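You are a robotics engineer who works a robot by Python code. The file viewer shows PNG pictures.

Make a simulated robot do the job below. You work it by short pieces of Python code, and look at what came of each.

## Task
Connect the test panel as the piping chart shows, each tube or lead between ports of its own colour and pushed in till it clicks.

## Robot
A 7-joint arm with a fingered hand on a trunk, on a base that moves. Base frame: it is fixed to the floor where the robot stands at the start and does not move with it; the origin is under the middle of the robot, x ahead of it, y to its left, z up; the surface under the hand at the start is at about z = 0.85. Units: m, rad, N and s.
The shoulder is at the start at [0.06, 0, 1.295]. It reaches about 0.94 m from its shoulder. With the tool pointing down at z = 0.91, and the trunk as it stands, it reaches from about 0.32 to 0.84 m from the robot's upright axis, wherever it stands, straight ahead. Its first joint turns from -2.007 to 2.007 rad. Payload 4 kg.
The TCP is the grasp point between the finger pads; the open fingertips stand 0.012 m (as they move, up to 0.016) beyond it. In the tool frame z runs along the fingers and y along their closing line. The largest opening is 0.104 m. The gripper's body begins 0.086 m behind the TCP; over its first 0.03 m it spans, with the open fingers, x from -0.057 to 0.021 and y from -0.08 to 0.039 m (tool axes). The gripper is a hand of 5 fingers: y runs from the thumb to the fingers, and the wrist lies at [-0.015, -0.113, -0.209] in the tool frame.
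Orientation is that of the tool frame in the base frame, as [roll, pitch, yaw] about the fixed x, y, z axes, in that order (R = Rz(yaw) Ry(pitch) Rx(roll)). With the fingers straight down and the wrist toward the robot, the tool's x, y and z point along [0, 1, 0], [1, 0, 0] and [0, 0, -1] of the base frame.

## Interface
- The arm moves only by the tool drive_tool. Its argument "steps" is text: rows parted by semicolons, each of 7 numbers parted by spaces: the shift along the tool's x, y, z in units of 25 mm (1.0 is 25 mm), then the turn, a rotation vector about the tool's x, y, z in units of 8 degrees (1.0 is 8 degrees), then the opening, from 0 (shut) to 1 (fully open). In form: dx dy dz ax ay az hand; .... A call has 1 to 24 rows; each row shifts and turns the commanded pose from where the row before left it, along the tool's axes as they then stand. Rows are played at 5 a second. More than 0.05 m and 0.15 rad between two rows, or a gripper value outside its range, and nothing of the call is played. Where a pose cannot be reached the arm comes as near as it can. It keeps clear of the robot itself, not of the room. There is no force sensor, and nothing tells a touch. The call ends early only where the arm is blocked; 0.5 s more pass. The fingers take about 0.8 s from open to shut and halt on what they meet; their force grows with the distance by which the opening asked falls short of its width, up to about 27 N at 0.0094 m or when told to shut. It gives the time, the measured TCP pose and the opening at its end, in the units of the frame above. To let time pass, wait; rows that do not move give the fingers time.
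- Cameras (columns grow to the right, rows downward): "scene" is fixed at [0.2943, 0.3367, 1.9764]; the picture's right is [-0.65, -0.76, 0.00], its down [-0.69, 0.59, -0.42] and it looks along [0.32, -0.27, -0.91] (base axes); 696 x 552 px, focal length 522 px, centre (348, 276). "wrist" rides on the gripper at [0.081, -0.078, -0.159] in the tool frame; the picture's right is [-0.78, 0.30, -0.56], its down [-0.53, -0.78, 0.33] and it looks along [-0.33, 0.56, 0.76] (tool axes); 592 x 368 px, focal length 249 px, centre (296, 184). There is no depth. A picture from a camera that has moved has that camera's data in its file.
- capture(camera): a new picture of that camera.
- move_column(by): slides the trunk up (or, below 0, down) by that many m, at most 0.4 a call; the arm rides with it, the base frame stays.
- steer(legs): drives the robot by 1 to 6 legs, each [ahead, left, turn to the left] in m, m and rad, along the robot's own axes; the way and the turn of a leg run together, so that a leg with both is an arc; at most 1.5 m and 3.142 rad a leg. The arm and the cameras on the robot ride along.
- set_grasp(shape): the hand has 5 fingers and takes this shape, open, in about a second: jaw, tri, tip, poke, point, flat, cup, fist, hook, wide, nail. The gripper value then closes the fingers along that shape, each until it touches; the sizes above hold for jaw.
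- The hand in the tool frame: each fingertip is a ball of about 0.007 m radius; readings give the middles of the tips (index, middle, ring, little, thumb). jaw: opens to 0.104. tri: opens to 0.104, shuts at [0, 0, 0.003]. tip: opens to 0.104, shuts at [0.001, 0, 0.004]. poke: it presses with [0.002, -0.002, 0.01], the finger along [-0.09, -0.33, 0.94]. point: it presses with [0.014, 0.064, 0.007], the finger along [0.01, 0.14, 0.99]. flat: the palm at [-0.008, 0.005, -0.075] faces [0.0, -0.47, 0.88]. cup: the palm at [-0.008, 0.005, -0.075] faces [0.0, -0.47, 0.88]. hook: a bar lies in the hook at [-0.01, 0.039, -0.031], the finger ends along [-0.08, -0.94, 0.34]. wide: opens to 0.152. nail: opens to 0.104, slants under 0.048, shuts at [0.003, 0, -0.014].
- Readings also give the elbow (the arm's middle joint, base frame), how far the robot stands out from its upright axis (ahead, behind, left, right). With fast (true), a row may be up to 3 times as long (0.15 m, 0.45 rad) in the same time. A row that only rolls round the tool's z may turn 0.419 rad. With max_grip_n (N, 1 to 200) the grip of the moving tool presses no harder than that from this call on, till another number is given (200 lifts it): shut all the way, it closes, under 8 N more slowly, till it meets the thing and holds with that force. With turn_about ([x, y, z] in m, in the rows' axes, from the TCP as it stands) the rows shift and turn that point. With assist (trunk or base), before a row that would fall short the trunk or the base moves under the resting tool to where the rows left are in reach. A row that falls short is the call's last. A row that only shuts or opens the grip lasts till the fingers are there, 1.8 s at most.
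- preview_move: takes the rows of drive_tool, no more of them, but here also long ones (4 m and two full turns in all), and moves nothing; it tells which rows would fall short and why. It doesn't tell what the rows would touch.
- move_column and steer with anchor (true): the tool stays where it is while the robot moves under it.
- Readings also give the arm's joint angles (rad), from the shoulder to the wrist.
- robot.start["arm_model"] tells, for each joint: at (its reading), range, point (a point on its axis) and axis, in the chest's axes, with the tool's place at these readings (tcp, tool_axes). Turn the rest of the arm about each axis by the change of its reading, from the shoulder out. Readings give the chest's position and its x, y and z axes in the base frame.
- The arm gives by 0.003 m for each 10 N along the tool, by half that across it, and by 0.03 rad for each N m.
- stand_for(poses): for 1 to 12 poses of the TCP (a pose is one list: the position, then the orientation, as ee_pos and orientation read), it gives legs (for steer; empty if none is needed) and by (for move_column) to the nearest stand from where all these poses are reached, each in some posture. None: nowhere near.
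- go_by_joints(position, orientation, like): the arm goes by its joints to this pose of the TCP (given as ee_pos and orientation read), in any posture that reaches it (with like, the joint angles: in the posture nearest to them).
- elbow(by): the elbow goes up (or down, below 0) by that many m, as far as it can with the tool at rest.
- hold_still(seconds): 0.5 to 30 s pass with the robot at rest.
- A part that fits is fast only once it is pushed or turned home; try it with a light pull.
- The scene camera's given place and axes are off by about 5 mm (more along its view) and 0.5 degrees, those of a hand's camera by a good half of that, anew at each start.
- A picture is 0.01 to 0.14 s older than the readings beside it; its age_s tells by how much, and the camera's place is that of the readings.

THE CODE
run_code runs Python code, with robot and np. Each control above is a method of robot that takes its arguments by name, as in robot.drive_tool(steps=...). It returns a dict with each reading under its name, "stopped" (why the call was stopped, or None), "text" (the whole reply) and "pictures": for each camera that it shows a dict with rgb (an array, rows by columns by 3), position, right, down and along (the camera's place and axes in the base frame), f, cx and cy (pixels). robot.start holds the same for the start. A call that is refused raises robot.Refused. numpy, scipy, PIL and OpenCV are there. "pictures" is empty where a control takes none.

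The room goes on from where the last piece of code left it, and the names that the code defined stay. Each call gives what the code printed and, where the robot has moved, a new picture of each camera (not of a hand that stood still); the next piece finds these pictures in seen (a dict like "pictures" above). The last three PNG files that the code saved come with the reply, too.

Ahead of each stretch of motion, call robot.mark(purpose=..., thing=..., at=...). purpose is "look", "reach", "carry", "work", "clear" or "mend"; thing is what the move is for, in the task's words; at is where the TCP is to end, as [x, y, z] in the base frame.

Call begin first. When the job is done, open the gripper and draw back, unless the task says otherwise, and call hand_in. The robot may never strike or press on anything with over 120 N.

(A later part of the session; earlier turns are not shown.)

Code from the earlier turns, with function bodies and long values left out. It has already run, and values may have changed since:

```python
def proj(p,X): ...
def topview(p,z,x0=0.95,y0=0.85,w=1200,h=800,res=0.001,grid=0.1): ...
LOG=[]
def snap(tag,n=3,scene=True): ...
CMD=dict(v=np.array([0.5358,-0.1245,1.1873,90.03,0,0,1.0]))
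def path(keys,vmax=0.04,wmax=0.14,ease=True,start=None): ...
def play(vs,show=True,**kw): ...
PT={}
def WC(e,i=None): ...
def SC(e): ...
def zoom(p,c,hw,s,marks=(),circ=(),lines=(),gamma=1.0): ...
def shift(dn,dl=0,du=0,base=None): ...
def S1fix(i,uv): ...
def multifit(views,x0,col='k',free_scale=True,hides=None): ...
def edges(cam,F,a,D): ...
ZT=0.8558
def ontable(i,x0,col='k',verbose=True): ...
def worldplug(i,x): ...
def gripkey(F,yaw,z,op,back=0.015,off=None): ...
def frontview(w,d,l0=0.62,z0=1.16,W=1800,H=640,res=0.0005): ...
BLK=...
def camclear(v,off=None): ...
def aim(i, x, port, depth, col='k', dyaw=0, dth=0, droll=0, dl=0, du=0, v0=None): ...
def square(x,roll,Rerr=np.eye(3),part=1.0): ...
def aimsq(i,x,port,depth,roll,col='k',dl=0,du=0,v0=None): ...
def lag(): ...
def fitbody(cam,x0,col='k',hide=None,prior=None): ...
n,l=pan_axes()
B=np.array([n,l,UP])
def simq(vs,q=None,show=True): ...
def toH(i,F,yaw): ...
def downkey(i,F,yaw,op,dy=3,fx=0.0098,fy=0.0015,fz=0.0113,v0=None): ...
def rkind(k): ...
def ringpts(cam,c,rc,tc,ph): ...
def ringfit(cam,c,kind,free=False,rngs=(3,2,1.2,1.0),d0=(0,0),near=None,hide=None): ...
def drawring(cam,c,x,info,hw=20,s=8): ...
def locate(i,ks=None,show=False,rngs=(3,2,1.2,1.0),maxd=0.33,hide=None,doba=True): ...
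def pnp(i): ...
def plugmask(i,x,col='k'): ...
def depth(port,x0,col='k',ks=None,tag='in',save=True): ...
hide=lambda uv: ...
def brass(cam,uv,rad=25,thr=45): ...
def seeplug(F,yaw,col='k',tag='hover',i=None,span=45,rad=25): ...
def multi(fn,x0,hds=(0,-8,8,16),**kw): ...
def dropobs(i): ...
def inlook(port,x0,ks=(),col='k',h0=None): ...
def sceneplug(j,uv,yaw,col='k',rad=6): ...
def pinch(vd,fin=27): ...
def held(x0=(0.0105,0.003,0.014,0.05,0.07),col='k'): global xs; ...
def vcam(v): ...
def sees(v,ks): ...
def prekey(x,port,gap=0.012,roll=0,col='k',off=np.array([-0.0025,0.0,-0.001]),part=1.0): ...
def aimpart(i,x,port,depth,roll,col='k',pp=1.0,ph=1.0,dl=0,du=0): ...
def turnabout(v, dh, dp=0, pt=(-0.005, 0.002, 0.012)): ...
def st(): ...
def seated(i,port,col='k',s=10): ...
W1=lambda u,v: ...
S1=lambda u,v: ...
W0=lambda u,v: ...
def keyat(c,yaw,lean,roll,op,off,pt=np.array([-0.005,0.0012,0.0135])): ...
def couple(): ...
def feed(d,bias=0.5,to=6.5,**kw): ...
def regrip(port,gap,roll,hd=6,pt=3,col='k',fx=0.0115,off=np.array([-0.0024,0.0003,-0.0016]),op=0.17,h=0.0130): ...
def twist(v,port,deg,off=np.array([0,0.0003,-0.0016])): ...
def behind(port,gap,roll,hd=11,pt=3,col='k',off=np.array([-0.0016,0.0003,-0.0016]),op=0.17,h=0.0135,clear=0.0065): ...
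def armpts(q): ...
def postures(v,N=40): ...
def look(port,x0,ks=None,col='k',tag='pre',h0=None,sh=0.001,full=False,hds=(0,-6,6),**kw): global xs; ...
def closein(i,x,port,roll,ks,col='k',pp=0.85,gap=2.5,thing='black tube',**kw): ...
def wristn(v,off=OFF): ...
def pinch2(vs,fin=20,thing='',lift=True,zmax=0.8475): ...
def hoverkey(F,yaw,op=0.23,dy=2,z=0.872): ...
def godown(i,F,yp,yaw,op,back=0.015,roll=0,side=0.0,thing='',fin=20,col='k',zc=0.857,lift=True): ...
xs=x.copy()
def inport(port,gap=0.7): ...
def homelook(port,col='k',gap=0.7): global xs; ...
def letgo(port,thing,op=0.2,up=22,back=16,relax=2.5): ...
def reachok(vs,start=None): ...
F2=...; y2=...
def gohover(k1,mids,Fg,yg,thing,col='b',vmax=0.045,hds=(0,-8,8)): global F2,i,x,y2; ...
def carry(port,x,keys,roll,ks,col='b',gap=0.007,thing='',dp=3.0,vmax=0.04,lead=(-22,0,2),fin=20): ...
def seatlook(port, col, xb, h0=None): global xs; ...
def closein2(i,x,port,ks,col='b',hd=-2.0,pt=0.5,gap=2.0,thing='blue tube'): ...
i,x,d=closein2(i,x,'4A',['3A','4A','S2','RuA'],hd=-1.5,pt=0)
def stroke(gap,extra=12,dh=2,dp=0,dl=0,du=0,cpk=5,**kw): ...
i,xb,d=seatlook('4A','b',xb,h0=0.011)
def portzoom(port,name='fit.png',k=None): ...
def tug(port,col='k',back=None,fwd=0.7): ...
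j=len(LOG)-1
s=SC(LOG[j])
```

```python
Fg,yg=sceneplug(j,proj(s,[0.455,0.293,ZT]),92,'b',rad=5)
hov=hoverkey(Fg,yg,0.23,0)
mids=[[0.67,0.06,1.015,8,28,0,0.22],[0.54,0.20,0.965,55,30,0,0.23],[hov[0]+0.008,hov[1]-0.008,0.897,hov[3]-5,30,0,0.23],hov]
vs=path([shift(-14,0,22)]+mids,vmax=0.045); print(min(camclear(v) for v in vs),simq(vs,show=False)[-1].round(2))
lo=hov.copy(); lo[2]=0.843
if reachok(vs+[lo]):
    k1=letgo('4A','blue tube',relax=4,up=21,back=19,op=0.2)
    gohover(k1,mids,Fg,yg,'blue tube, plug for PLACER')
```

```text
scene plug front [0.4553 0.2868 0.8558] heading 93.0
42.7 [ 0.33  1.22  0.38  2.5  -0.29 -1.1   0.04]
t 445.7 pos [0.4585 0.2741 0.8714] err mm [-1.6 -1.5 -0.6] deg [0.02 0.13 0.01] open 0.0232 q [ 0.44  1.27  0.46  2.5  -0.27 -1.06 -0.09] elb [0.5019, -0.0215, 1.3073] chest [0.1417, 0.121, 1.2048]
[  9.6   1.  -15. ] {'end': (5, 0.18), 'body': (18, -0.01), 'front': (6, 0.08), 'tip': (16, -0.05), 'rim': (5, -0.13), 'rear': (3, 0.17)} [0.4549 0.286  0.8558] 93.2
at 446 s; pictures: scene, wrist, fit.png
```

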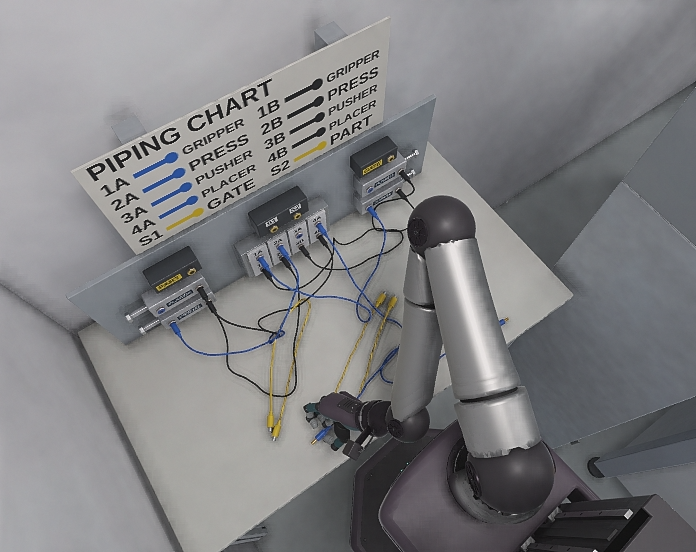

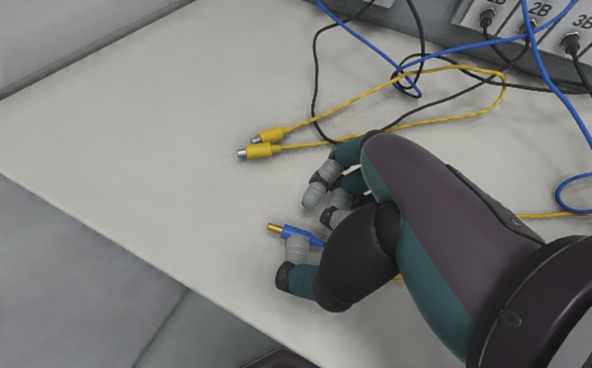

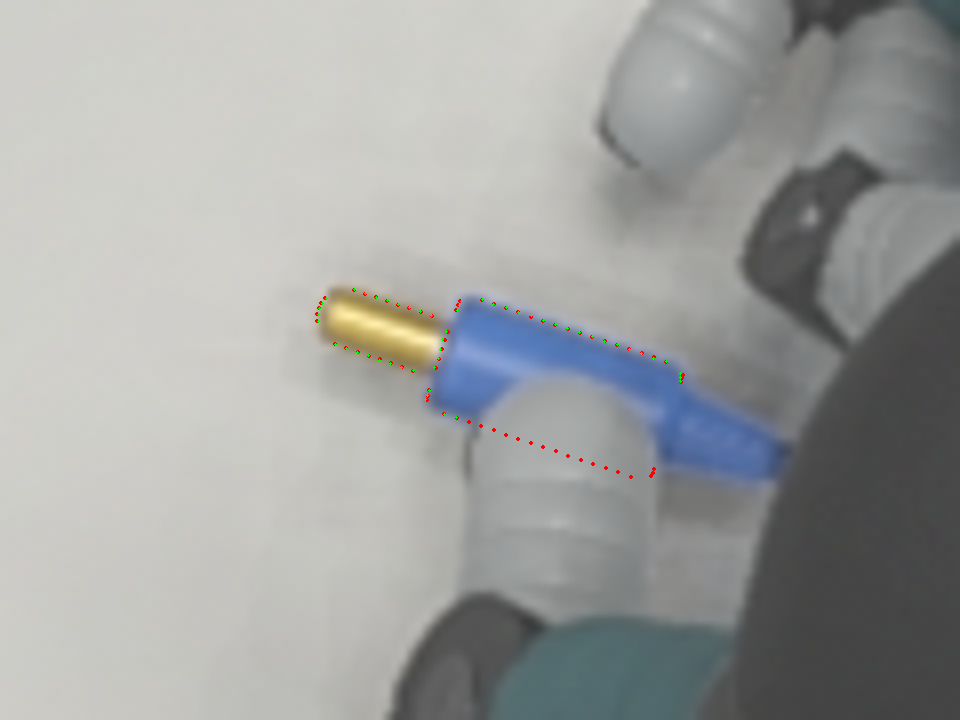

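```python
import inspect
e=snap('map'); print(e.keys())
from PIL import Image
```

```text
dict_keys(['tag', 'w', 's', 'p', 'R', 'tips', 'op', 'q'])
at 446 s; pictures: none, as the robot has not moved
```

```python
topview(SC(e),0.853,x0=0.85,y0=0.55,w=1300,h=850,res=0.0007,grid=0.05).save('top.png')
Image.fromarray(e['s']['rgb']).resize((1392,1104),Image.BICUBIC).save('scene.png')
Image.fromarray(e['w']['rgb']).resize((1184,736),Image.BICUBIC).save('wr.png')
```

```text
at 446 s; pictures: top.png, scene.png, wr.png
```

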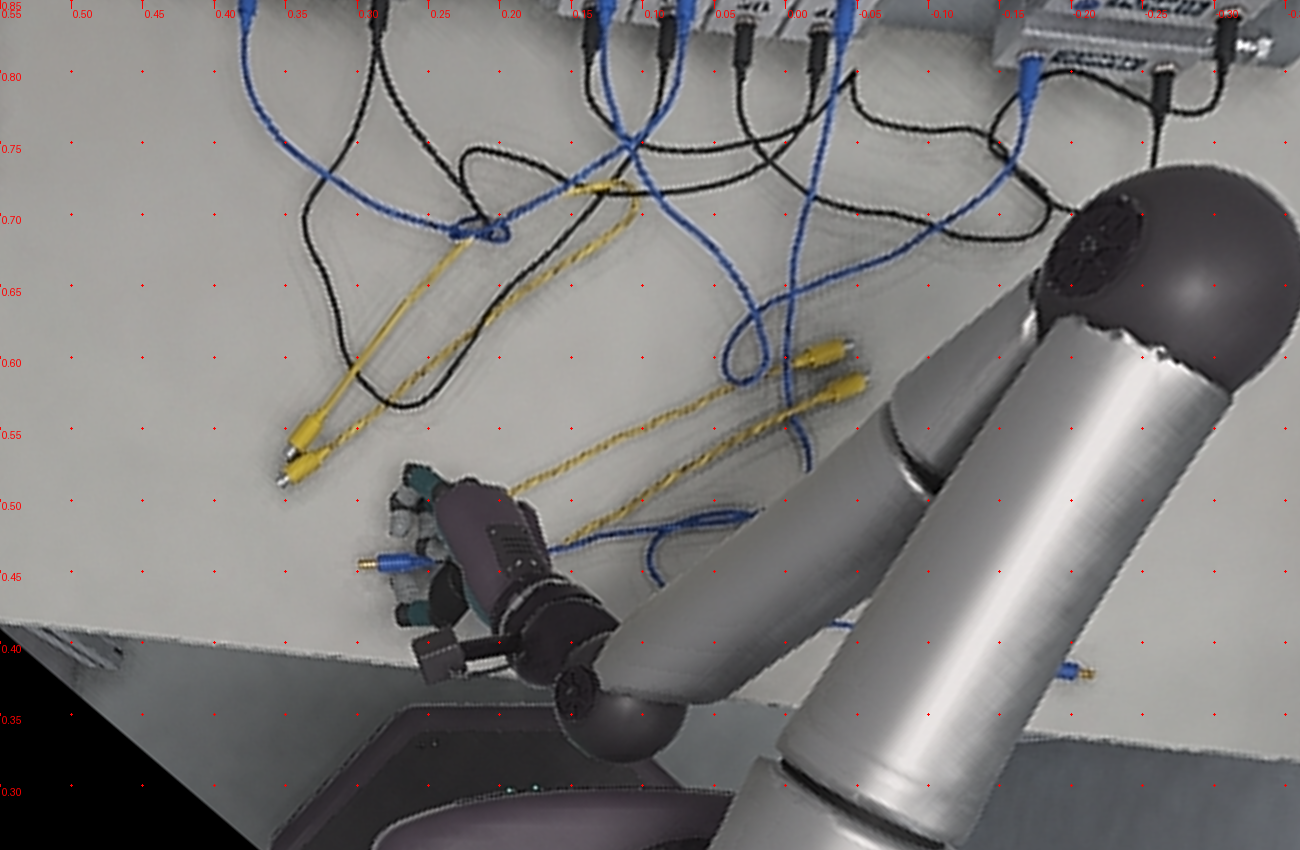

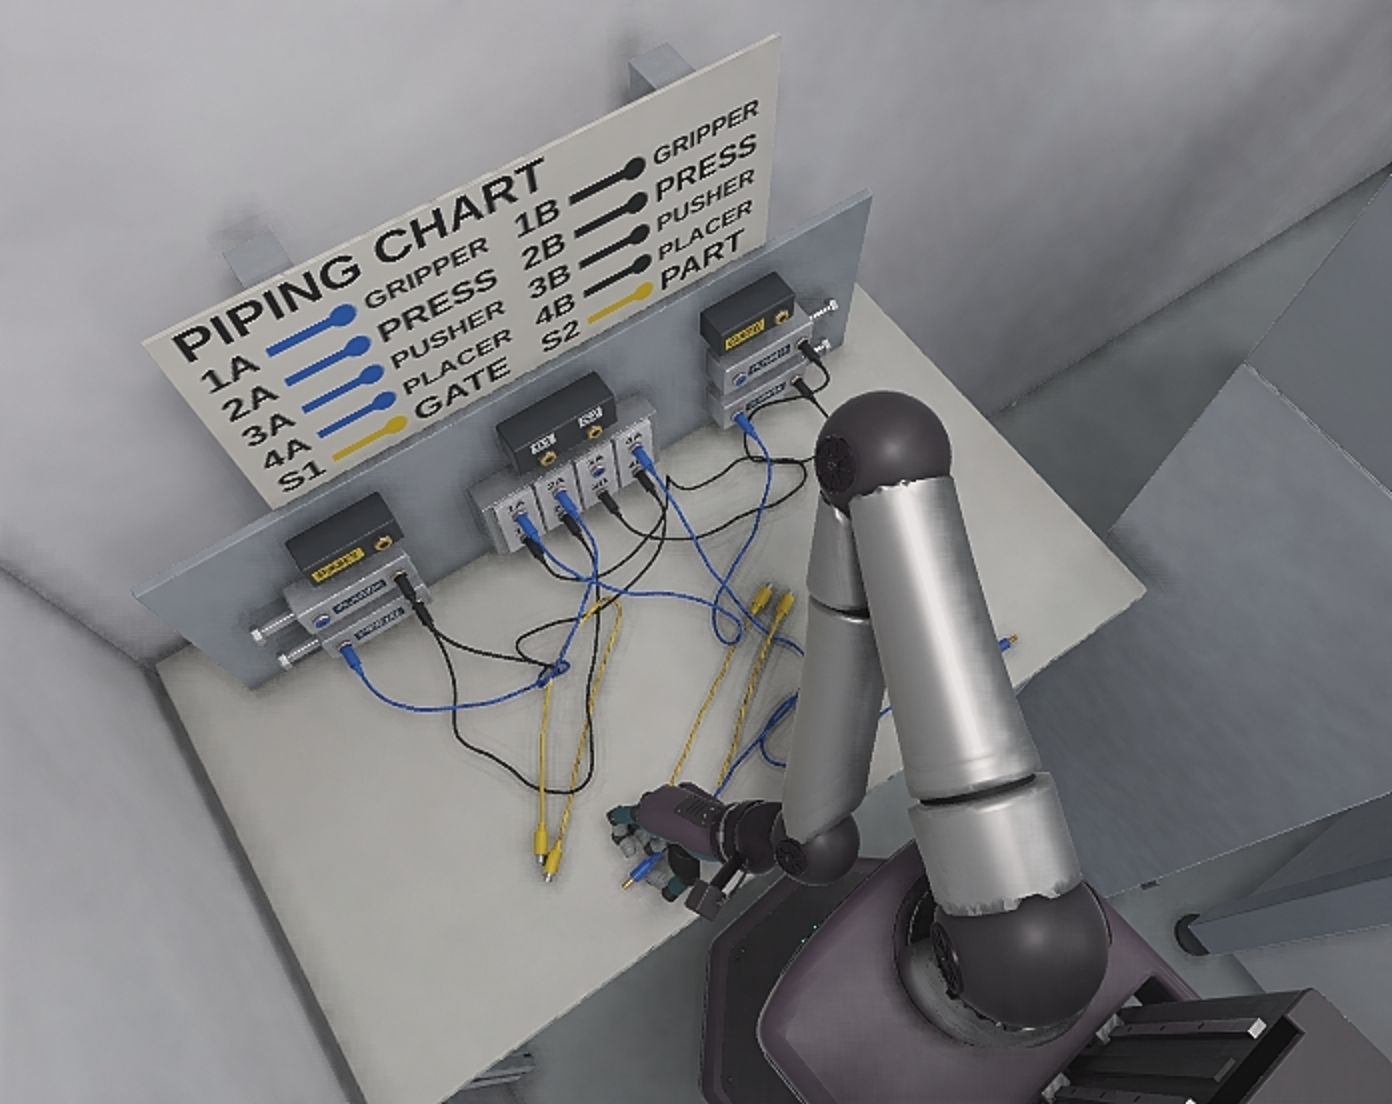

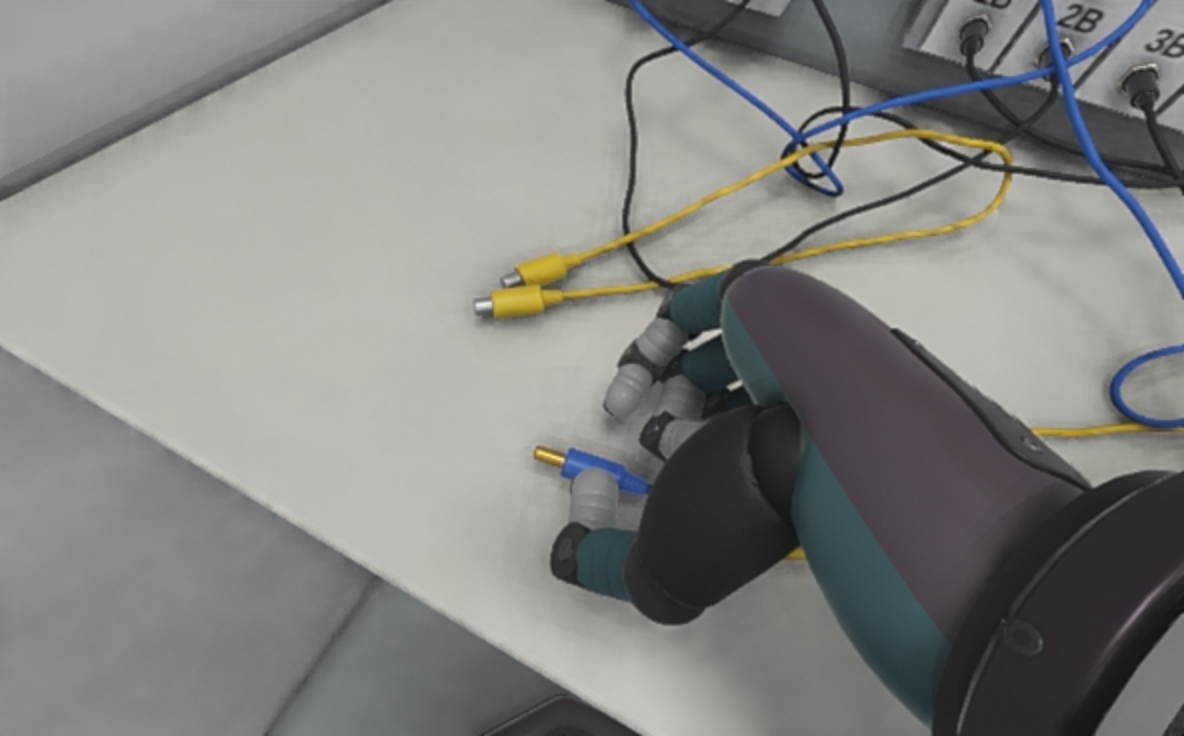

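```python
if godown(i,F2,y2,93,0.23,back=0.0162,thing='blue tube, plug for PLACER',col='b'): i,x=held((0.0105,0.0023,0.012,0.02,0.03),'b')
```

```text
t 447.0 pos [0.4582 0.2723 0.8437] err mm [-2.2 -1.7 -1. ] deg [0.02 0.13 0.01] open 0.0235 q [ 0.44  1.36  0.41  2.44 -0.32 -1.09 -0.09] elb [0.508, -0.0235, 1.2797] chest [0.1416, 0.121, 1.2048]
t 449.1 pos [0.4578 0.274  0.8608] err mm [-2.6  0.  -1.9] deg [-0.21  0.17 -0.14] open 0.0055 q [ 0.44  1.3   0.44  2.48 -0.29 -1.07 -0.09] elb [0.504, -0.0261, 1.2997] chest [0.1418, 0.1209, 1.2048]
fit [11.3  2.7 12.1] [1.6 0.9] {'end': (5, 0.0), 'body': (9, 0.03), 'front': (6, 0.03), 'tip': (14, 0.03), 'rim': (5, -0.0), 'rear': (3, 0.01)}
tips [[-2.2, -9.7, 13.0], [-4.3, 11.2, 14.9]] op 0.0055
at 449 s; pictures: scene, wrist, fit.png
```

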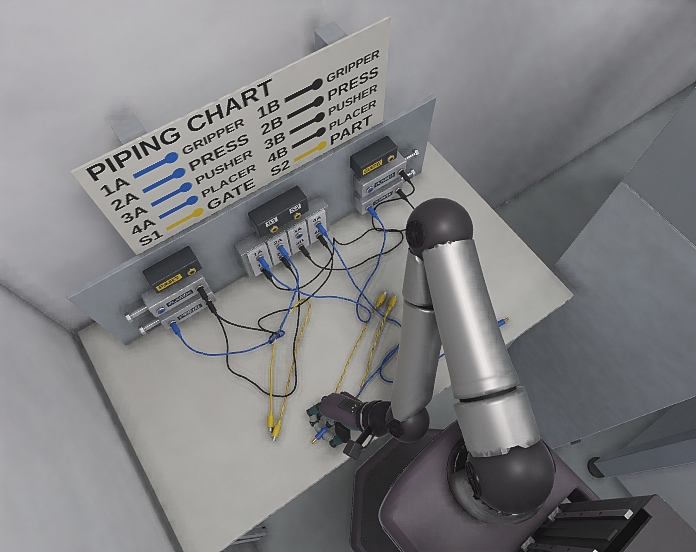

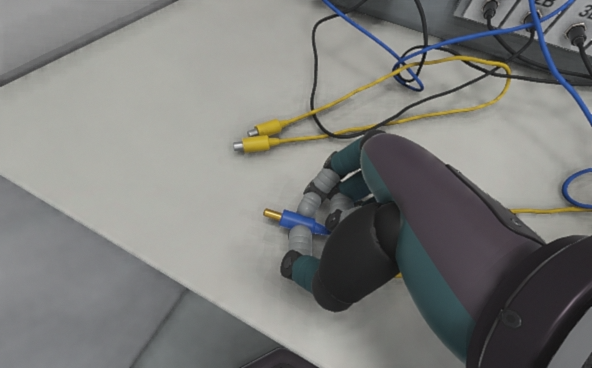

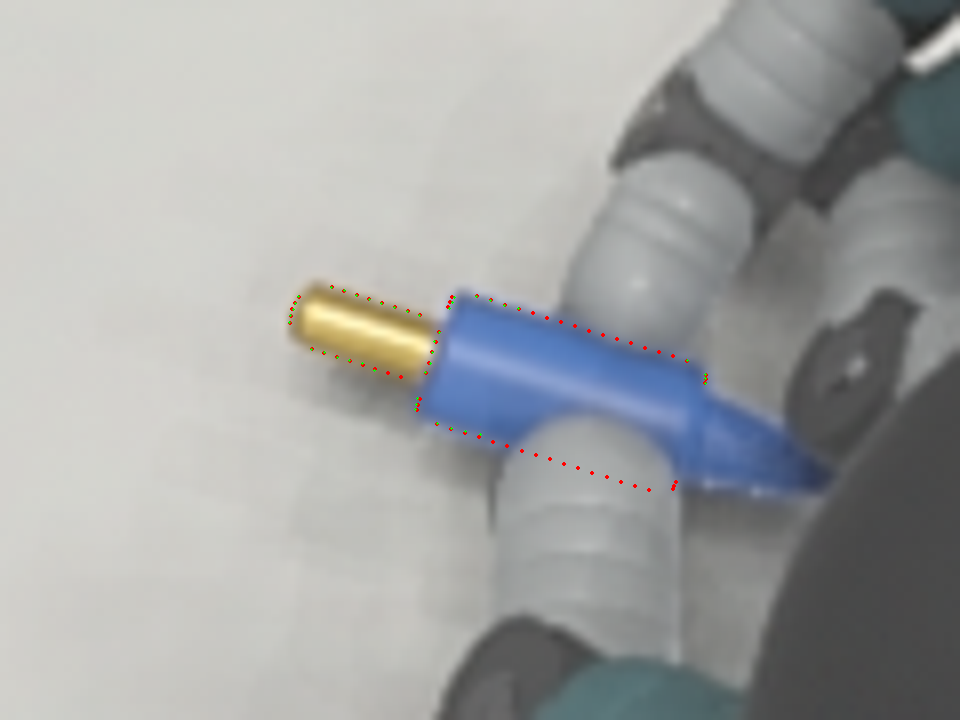

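```python
xg=x.copy(); xg[4]+=np.radians(3)
for roll in (0,2,4,6):
    pk=prekey(xg,'LuA',0.006,roll,'b'); end=shift(28,base=pk)
    print(roll,pk.round(3),camclear(pk),camclear(shift(23,base=pk)),wristn(end), sees(pk,['LuA','LuB','LlA','LlB','PART']))
print(BLK)
print(n,l,{k:(B@v).round(4) for k,v in PT.items()})
```

```text
0 [ 0.805  0.374  0.979 -7.809 26.146  0.     0.   ] 56.1 33.1 [0.683 0.576 1.16 ] {'LuA': ([259, 210], 0.18, 0.12), 'LuB': ([293, 128], 0.23, 0.1), 'LlA': ([256, 244], 0.25, 0.09), 'LlB': ([283, 174], 0.29, 0.08), 'PART': ([312, 41], 0.19, 0.12)}
2 [ 0.805  0.375  0.979 -7.81  26.09   2.     0.   ] 56.1 33.1 [0.683 0.57  1.164] {'LuA': ([259, 210], 0.18, 0.12), 'LuB': ([294, 125], 0.23, 0.1), 'LlA': ([257, 241], 0.25, 0.09), 'LlB': ([284, 171], 0.29, 0.08), 'PART': ([312, 38], 0.19, 0.12)}
4 [ 0.806  0.375  0.979 -7.813 26.033  4.     0.   ] 56.1 33.1 [0.683 0.564 1.167] {'LuA': ([259, 210], 0.18, 0.12), 'LuB': ([294, 123], 0.23, 0.1), 'LlA': ([258, 239], 0.25, 0.09), 'LlB': ([285, 168], 0.29, 0.08), 'PART': ([312, 35], 0.18, 0.12)}
6 [ 0.806  0.376  0.979 -7.818 25.975  6.     0.   ] 56.1 33.1 [0.683 0.557 1.171] {'LuA': ([259, 210], 0.18, 0.12), 'LuB': ([295, 121], 0.22, 0.1), 'LlA': ([259, 236], 0.25, 0.09), 'LlB': ([286, 164], 0.28, 0.08), 'PART': ([312, 32], 0.18, 0.13)}
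[(0.7955, 0.097, 0.216, 1.036, 1.086), (0.7955, -0.131, -0.033, 1.046, 1.086), (0.7955, 0.349, 0.447, 1.046, 1.086), (0.7955, 0.05, 0.265, 0.897, 1.012), (0.7955, -0.163, -0.04, 0.89, 1.015), (0.7955, 0.355, 0.48, 0.89, 1.015), (0.834, -0.26, 0.6, 0.85, 1.38)]
[ 0.9942 -0.1077  0.    ] [0.1077 0.9942 0.    ] {'1A': array([0.7896, 0.2325, 0.9706]), '1B': array([0.7899, 0.2325, 0.9173]), '2A': array([0.7898, 0.1825, 0.9704]), '2B': array([0.7898, 0.1824, 0.9172]), '3A': array([0.7898, 0.1323, 0.9704]), '3B': array([0.7899, 0.1323, 0.9171]), '4A': array([0.7898, 0.0822, 0.9704]), '4B': array([0.7899, 0.0822, 0.9172]), 'GATE': array([ 0.7897, -0.1109,  1.0647]), 'LlA': array([0.7895, 0.461 , 0.9149]), 'LlB': array([0.7897, 0.3735, 0.9149]), 'LuA': array([0.7896, 0.4611, 0.9895]), 'LuB': array([0.7897, 0.3735, 0.9897]), 'PART': array([0.7896, 0.3693, 1.0657]), 'RlA': array([ 0.7898, -0.0589,  0.9144]), 'RlB': array([ 0.7899, -0.147 ,  0.9147]), 'RuA': array([ 0.7898, -0.0589,  0.9894]), 'RuB': array([ 0.7899, -0.1469,  0.9895]), 'S1': array([0.7898, 0.1854, 1.0496]), 'S2': array([0.7898, 0.1293, 1.0496]), 'tB1a': array([0.502 , 0.5146, 0.8565]), 'tB1b': array([0.4977, 0.556 , 0.8565]), 'tB2a': array([0.47  , 0.3457, 0.8565]), 'tB2b': array([0.4214, 0.3437, 0.8565]), 'tB3a': array([ 0.5759, -0.259 ,  0.8566]), 'tB3b': array([ 0.5357, -0.2719,  0.8566]), 'tB4a': array([ 0.4404, -0.1584,  0.8567]), 'tB4b': array([ 0.3985, -0.1671,  0.8565]), 'tK1a': array([0.7198, 0.3183, 0.8565]), 'tK1b': array([0.6789, 0.3135, 0.8562]), 'tK2a': array([0.5547, 0.2353, 0.8561]), 'tK2b': array([0.515 , 0.2562, 0.8565]), 'tK3a': array([0.6276, 0.1784, 0.8565]), 'tK3b': array([0.5896, 0.1609, 0.8566]), 'tK4a': array([0.7706, 0.0255, 0.8566]), 'tK4b': array([0.7389, 0.0553, 0.8569])}
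at 449 s; pictures: none, as the robot has not moved
```

```python
ks=['LuA','LuB','LlA','LlB']
keys=[[0.48,0.28,0.895,88,30,0,0],[0.60,0.325,0.985,45,28,1,0],[0.72,0.375,0.995,2,26.5,2,0]]
i,x,d=carry('LuA',x,keys,2,ks,'b',gap=0.006,thing='blue tube, plug for PLACER')
```

```text
camera room 33.1 wrist 0.655 q [-0.43  1.26  0.5   0.85  1.95 -1.51 -0.26]
t 453.0 pos [0.8049 0.3739 0.9771] err mm [-0.6 -0.9 -2.1] deg [-0.12 -0.04  0.02] open 0.0049 q [-0.31  1.34  0.84  0.87  1.64 -1.64 -0.22] elb [0.522, 0.2223, 1.2846] chest [0.1423, 0.1217, 1.205]
fit [12.1  2.9 12.5] [5.2 9.9] {'end': (5, 0.36), 'body': (8, -0.18), 'front': (6, -0.08), 'tip': (16, -0.19), 'rim': (5, -0.06), 'rear': (3, 0.14)}
resid {'LuA': [0.1, -0.1], 'LuB': [-0.2, 0.3]} nz [-0.1  0.5  0.7  0.5  0.2  0.2]
tip end - hole (in, left, up) mm [-4.5  1.3  1.3]  heading/pitch deg [3.3 6.2]
 with own rim: [-4.5  1.2  1.4]
 tips [[-2.4, -8.0, 13.4], [-4.3, 11.2, 14.9]] height at pinch 9.8 op 0.0049 lag [-0.5 -1.  -2.1]
at 453 s; pictures: scene, wrist, fit.png
```

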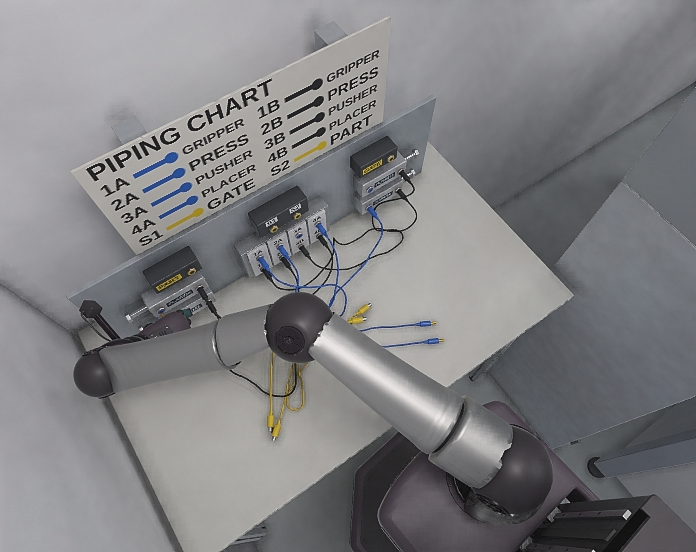

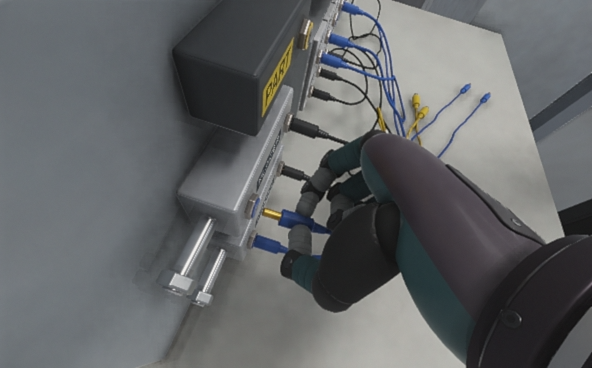

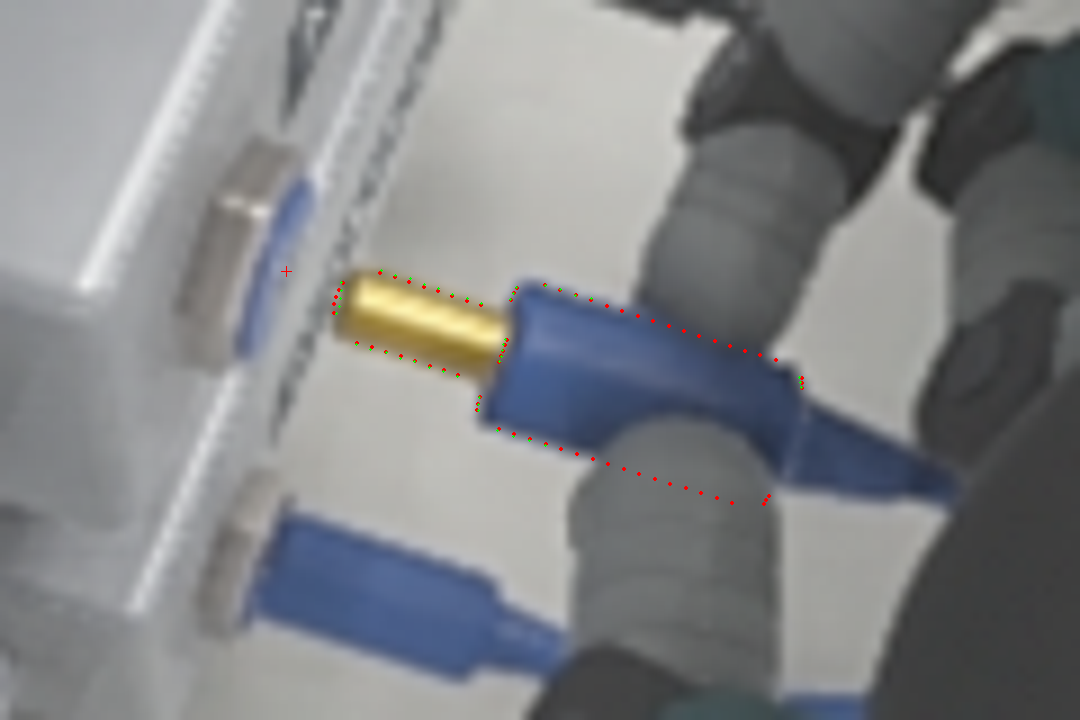

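```python
i,x,d=closein2(i,x,'LuA',ks,'b',hd=-1.5,pt=1.0,thing='blue tube')
```

```text
[  0.8069   0.3756   0.9802 -12.616   20.8927   2.       0.    ] camera room 12.8
fit [11.6  2.7 12.7] [ 3.1 10.3] {'end': (5, 0.11), 'body': (7, -0.08), 'front': (6, -0.02), 'tip': (16, -0.1), 'rim': (5, -0.02), 'rear': (3, -0.01)}
resid {'LuB': [0.2, -0.2], 'LlB': [-0.3, 0.7]} nz [-0.3  0.8 -0.3  0.8  0.4  0. ]
tip end - hole (in, left, up) mm [-3.3  0.6  0.6]  heading/pitch deg [-3.6  1.1]
 tips [[-2.4, -8.0, 13.4], [-4.3, 11.2, 14.9]] height at pinch 10.0 op 0.0044 lag [-1.4 -0.7 -1.3]
at 454 s; pictures: scene, wrist, fit.png
```

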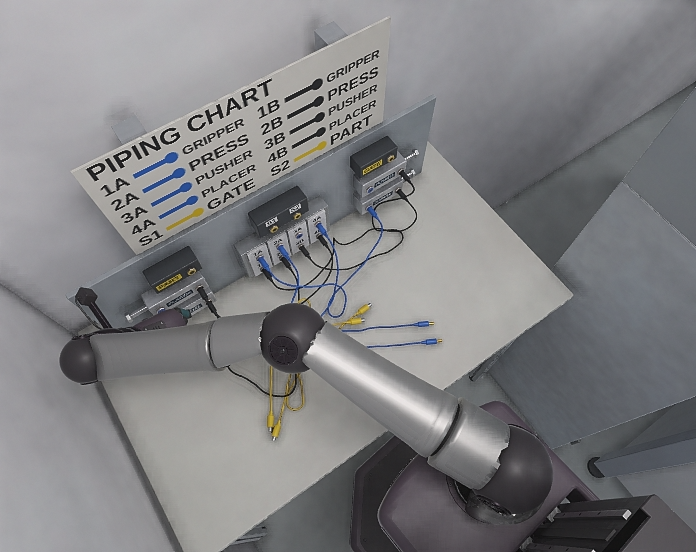

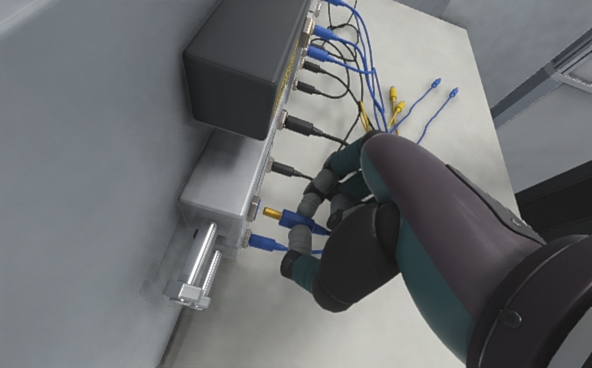

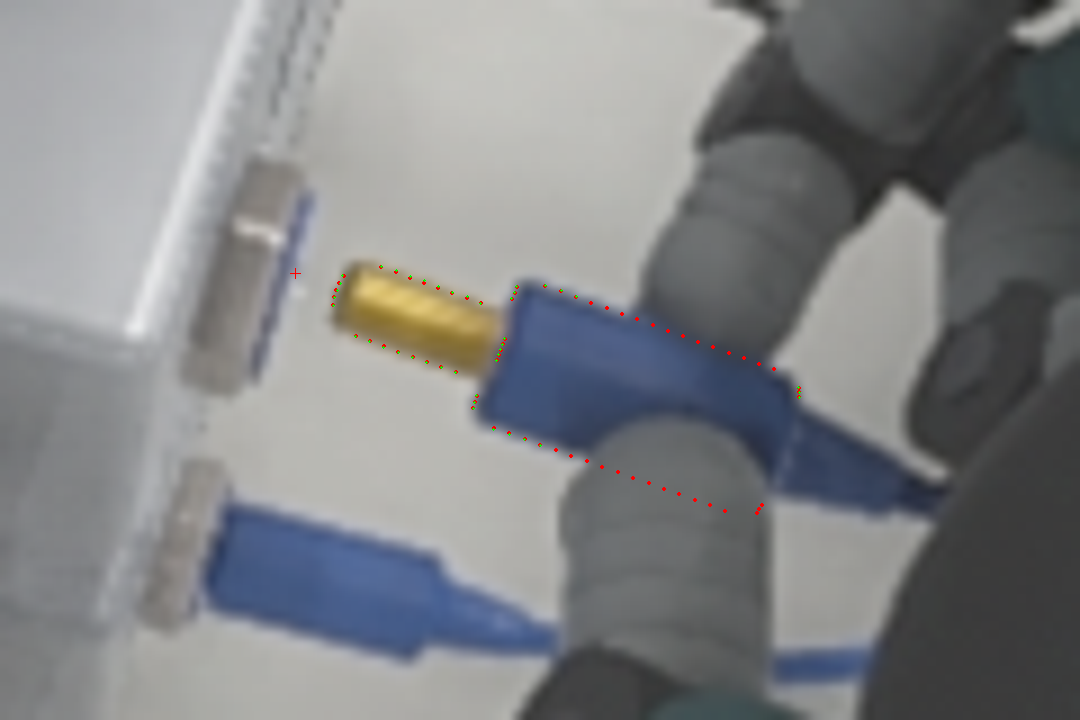

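```python
dropobs(i)
d=np.array([-3.3,-0.3,0.8])*1e-3
feed(d,bias=0.1,to=5,show=False); st(); i,x,d=inlook('LuA',x,col='b')
```

```text
lag [-2.8 -1.  -1.4] pos [767.3 459.6 977.7] tips [[-2.4, -8.0, 13.4], [-5.9, 11.8, 13.7]] op 0.0048
in hand [11.1  2.7 13. ] [ 3.6 10.5] tips [[-2.4, -8.0, 13.4], [-5.9, 11.8, 13.7]] lag [-2.8 -1.  -1.4] op 0.0048
tip end - hole (in, left, up) mm [ 3.2 -0.  -0.3]  heading/pitch deg [-3.1  1.6]
body gap mm 10.2
at 455 s; pictures: scene, wrist, fit.png
```

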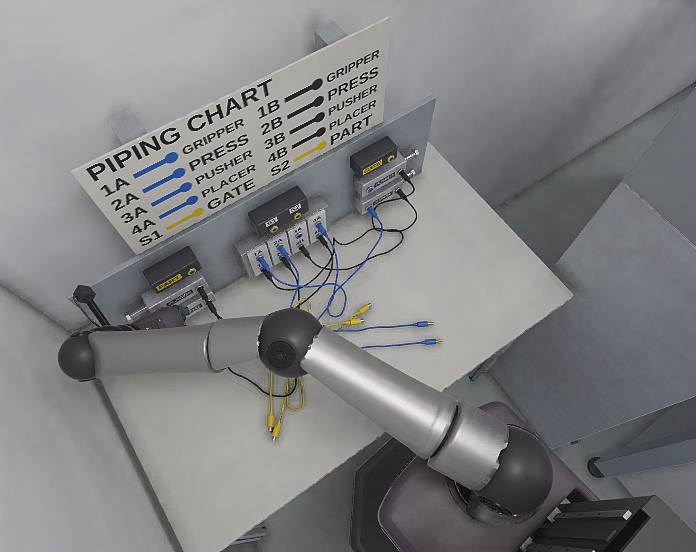

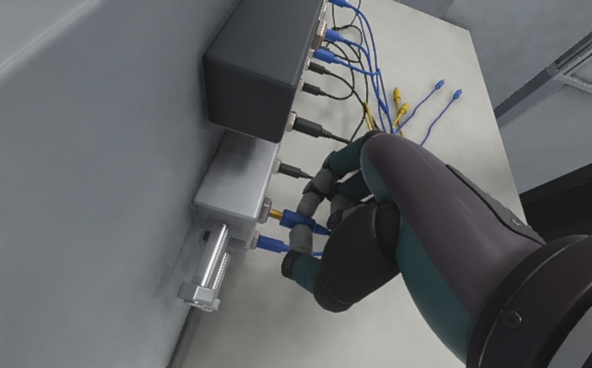

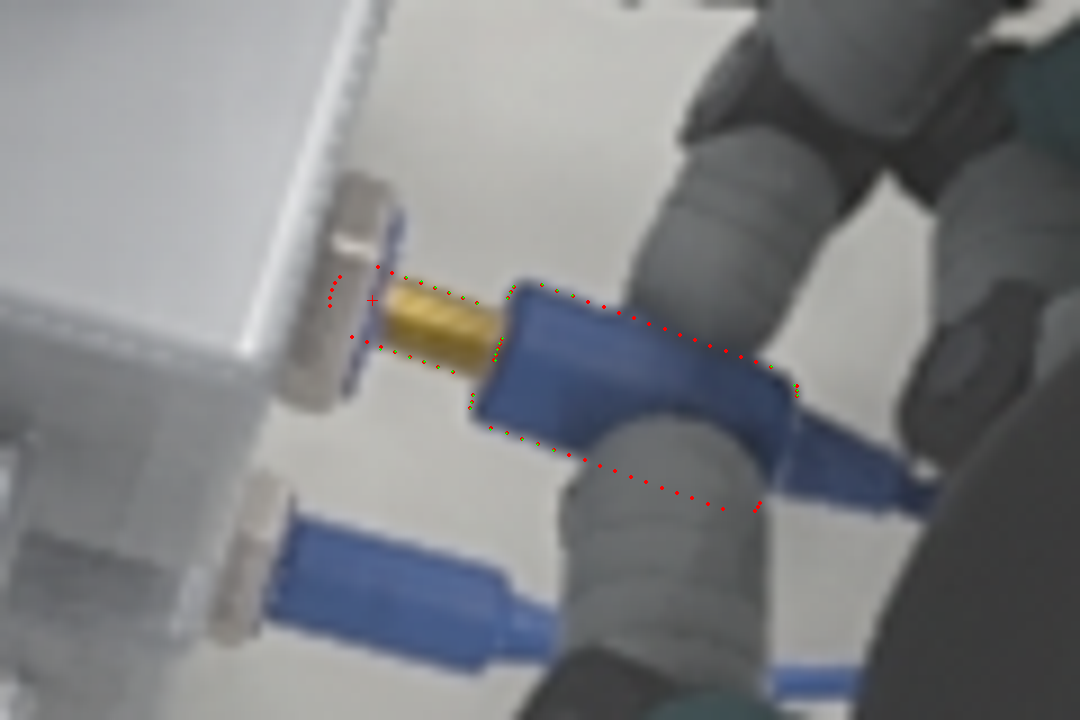

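```python
xb=x.copy(); h0=xs[2]
stroke(10.2,12,dh=1.5,dp=0,dl=0.6,du=0,cpk=5.5,max_grip_n=22); i,x,d=seatlook('LuA','b',xb,h0)
```

```text
lag [-7.9 -0.7 -0.1] pos [784.3 460.8 977.3] tips [[-3.6, -8.8, 13.3], [-8.8, 10.9, 14.5]] op 0.0052
in hand [ 4.   1.1 12.3] [5.8 8.8] {'rear': 6, 'body': 7} tips [[-3.6, -8.8, 13.3], [-8.8, 10.9, 14.5]] lag [-7.9 -0.7 -0.1] op 0.0052
tip end - hole (in, left, up) mm [13.   0.2 -0.1]  heading/pitch deg [-2.3 -0.2]
body gap mm 0.5
at 457 s; pictures: scene, wrist, fit.png
```

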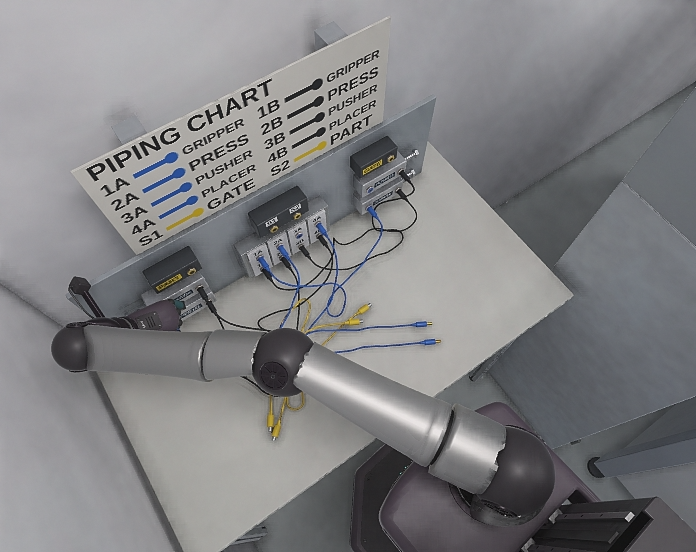

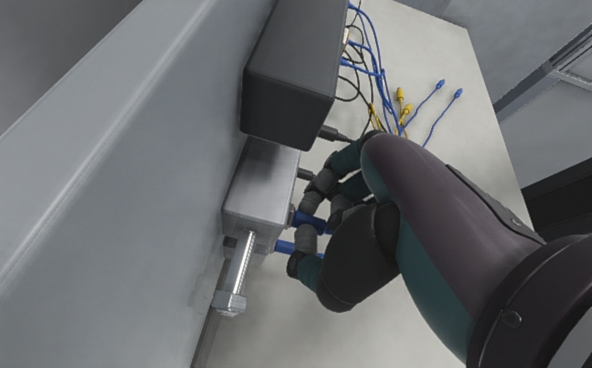

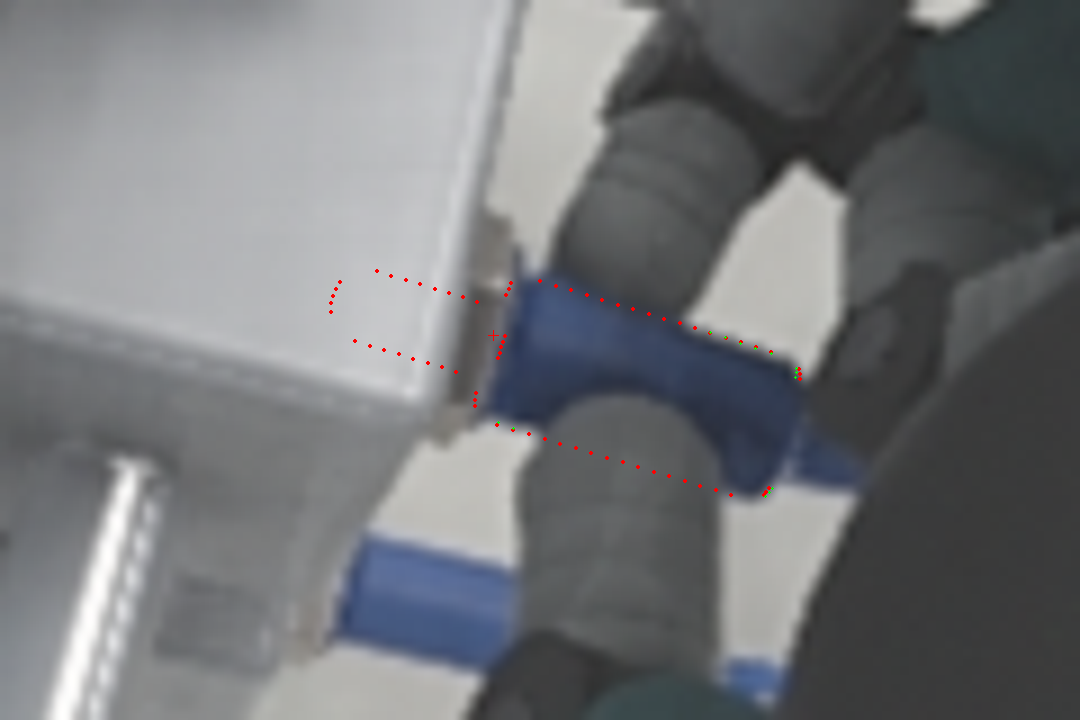

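```python
tug('LuA','b',fwd=1.0)
```

```text
lag [ 1.  -2.6 -1.5] pos [780.9 459.4 976.8] tips [[-3.4, -9.3, 14.0], [-6.2, 11.6, 15.3]] op 0.005
at 458 s; pictures: scene, wrist, fit.png
```

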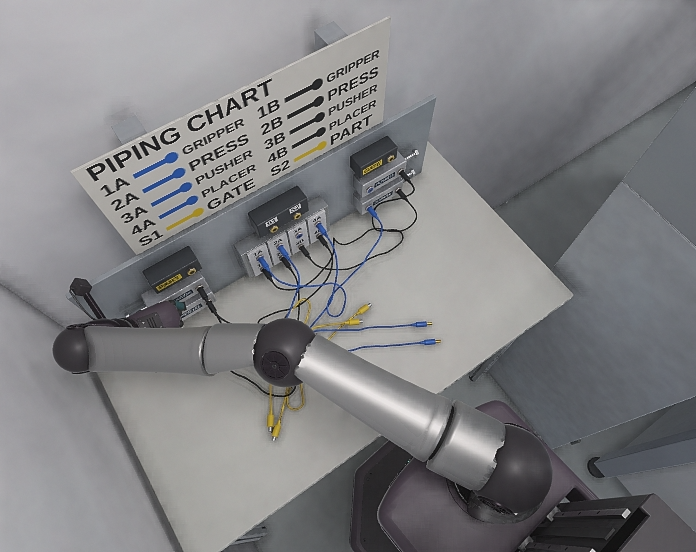

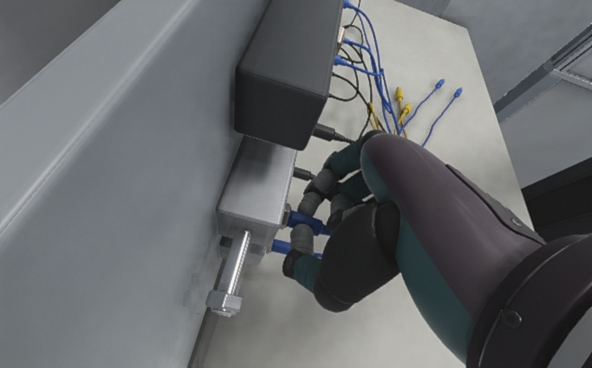

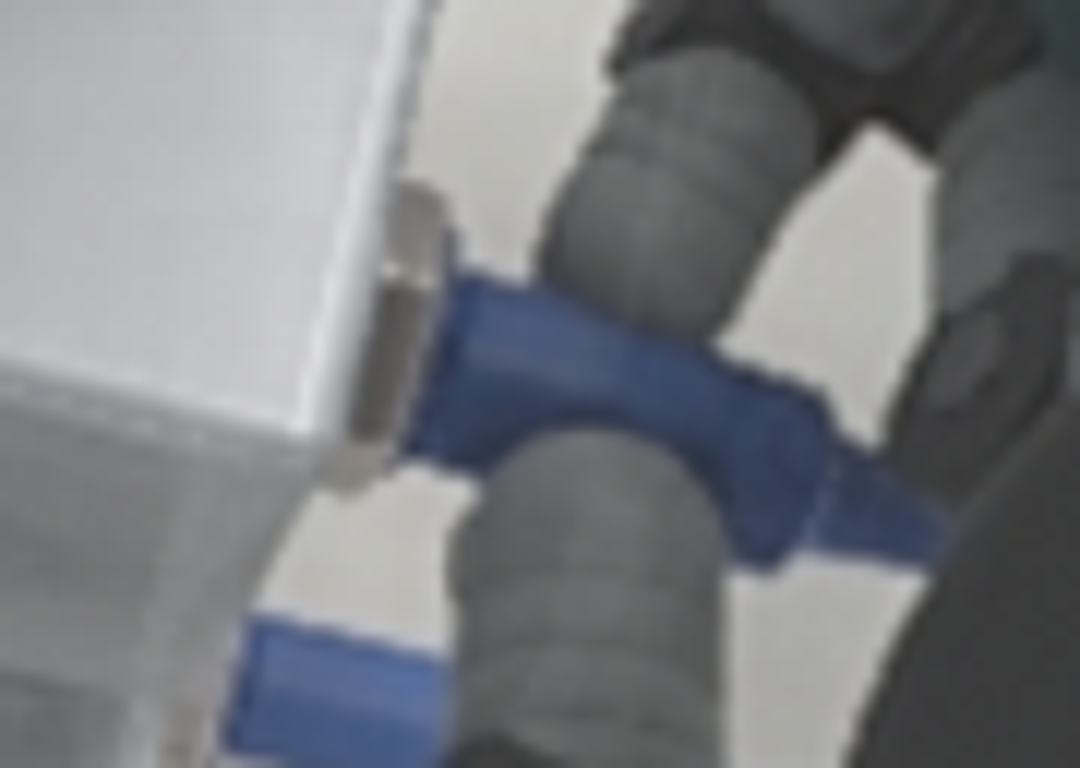

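```python
e=LOG[-1]; j=len(LOG)-1
topview(SC(e),0.855,x0=0.85,y0=0.45,w=1300,h=850,res=0.0006,grid=0.05).save('top.png')
w=WC(e,j); zoom(w,(415,115),(60,55),8).save('wz.png')
```

```text
at 458 s; pictures: top.png, wz.png
```

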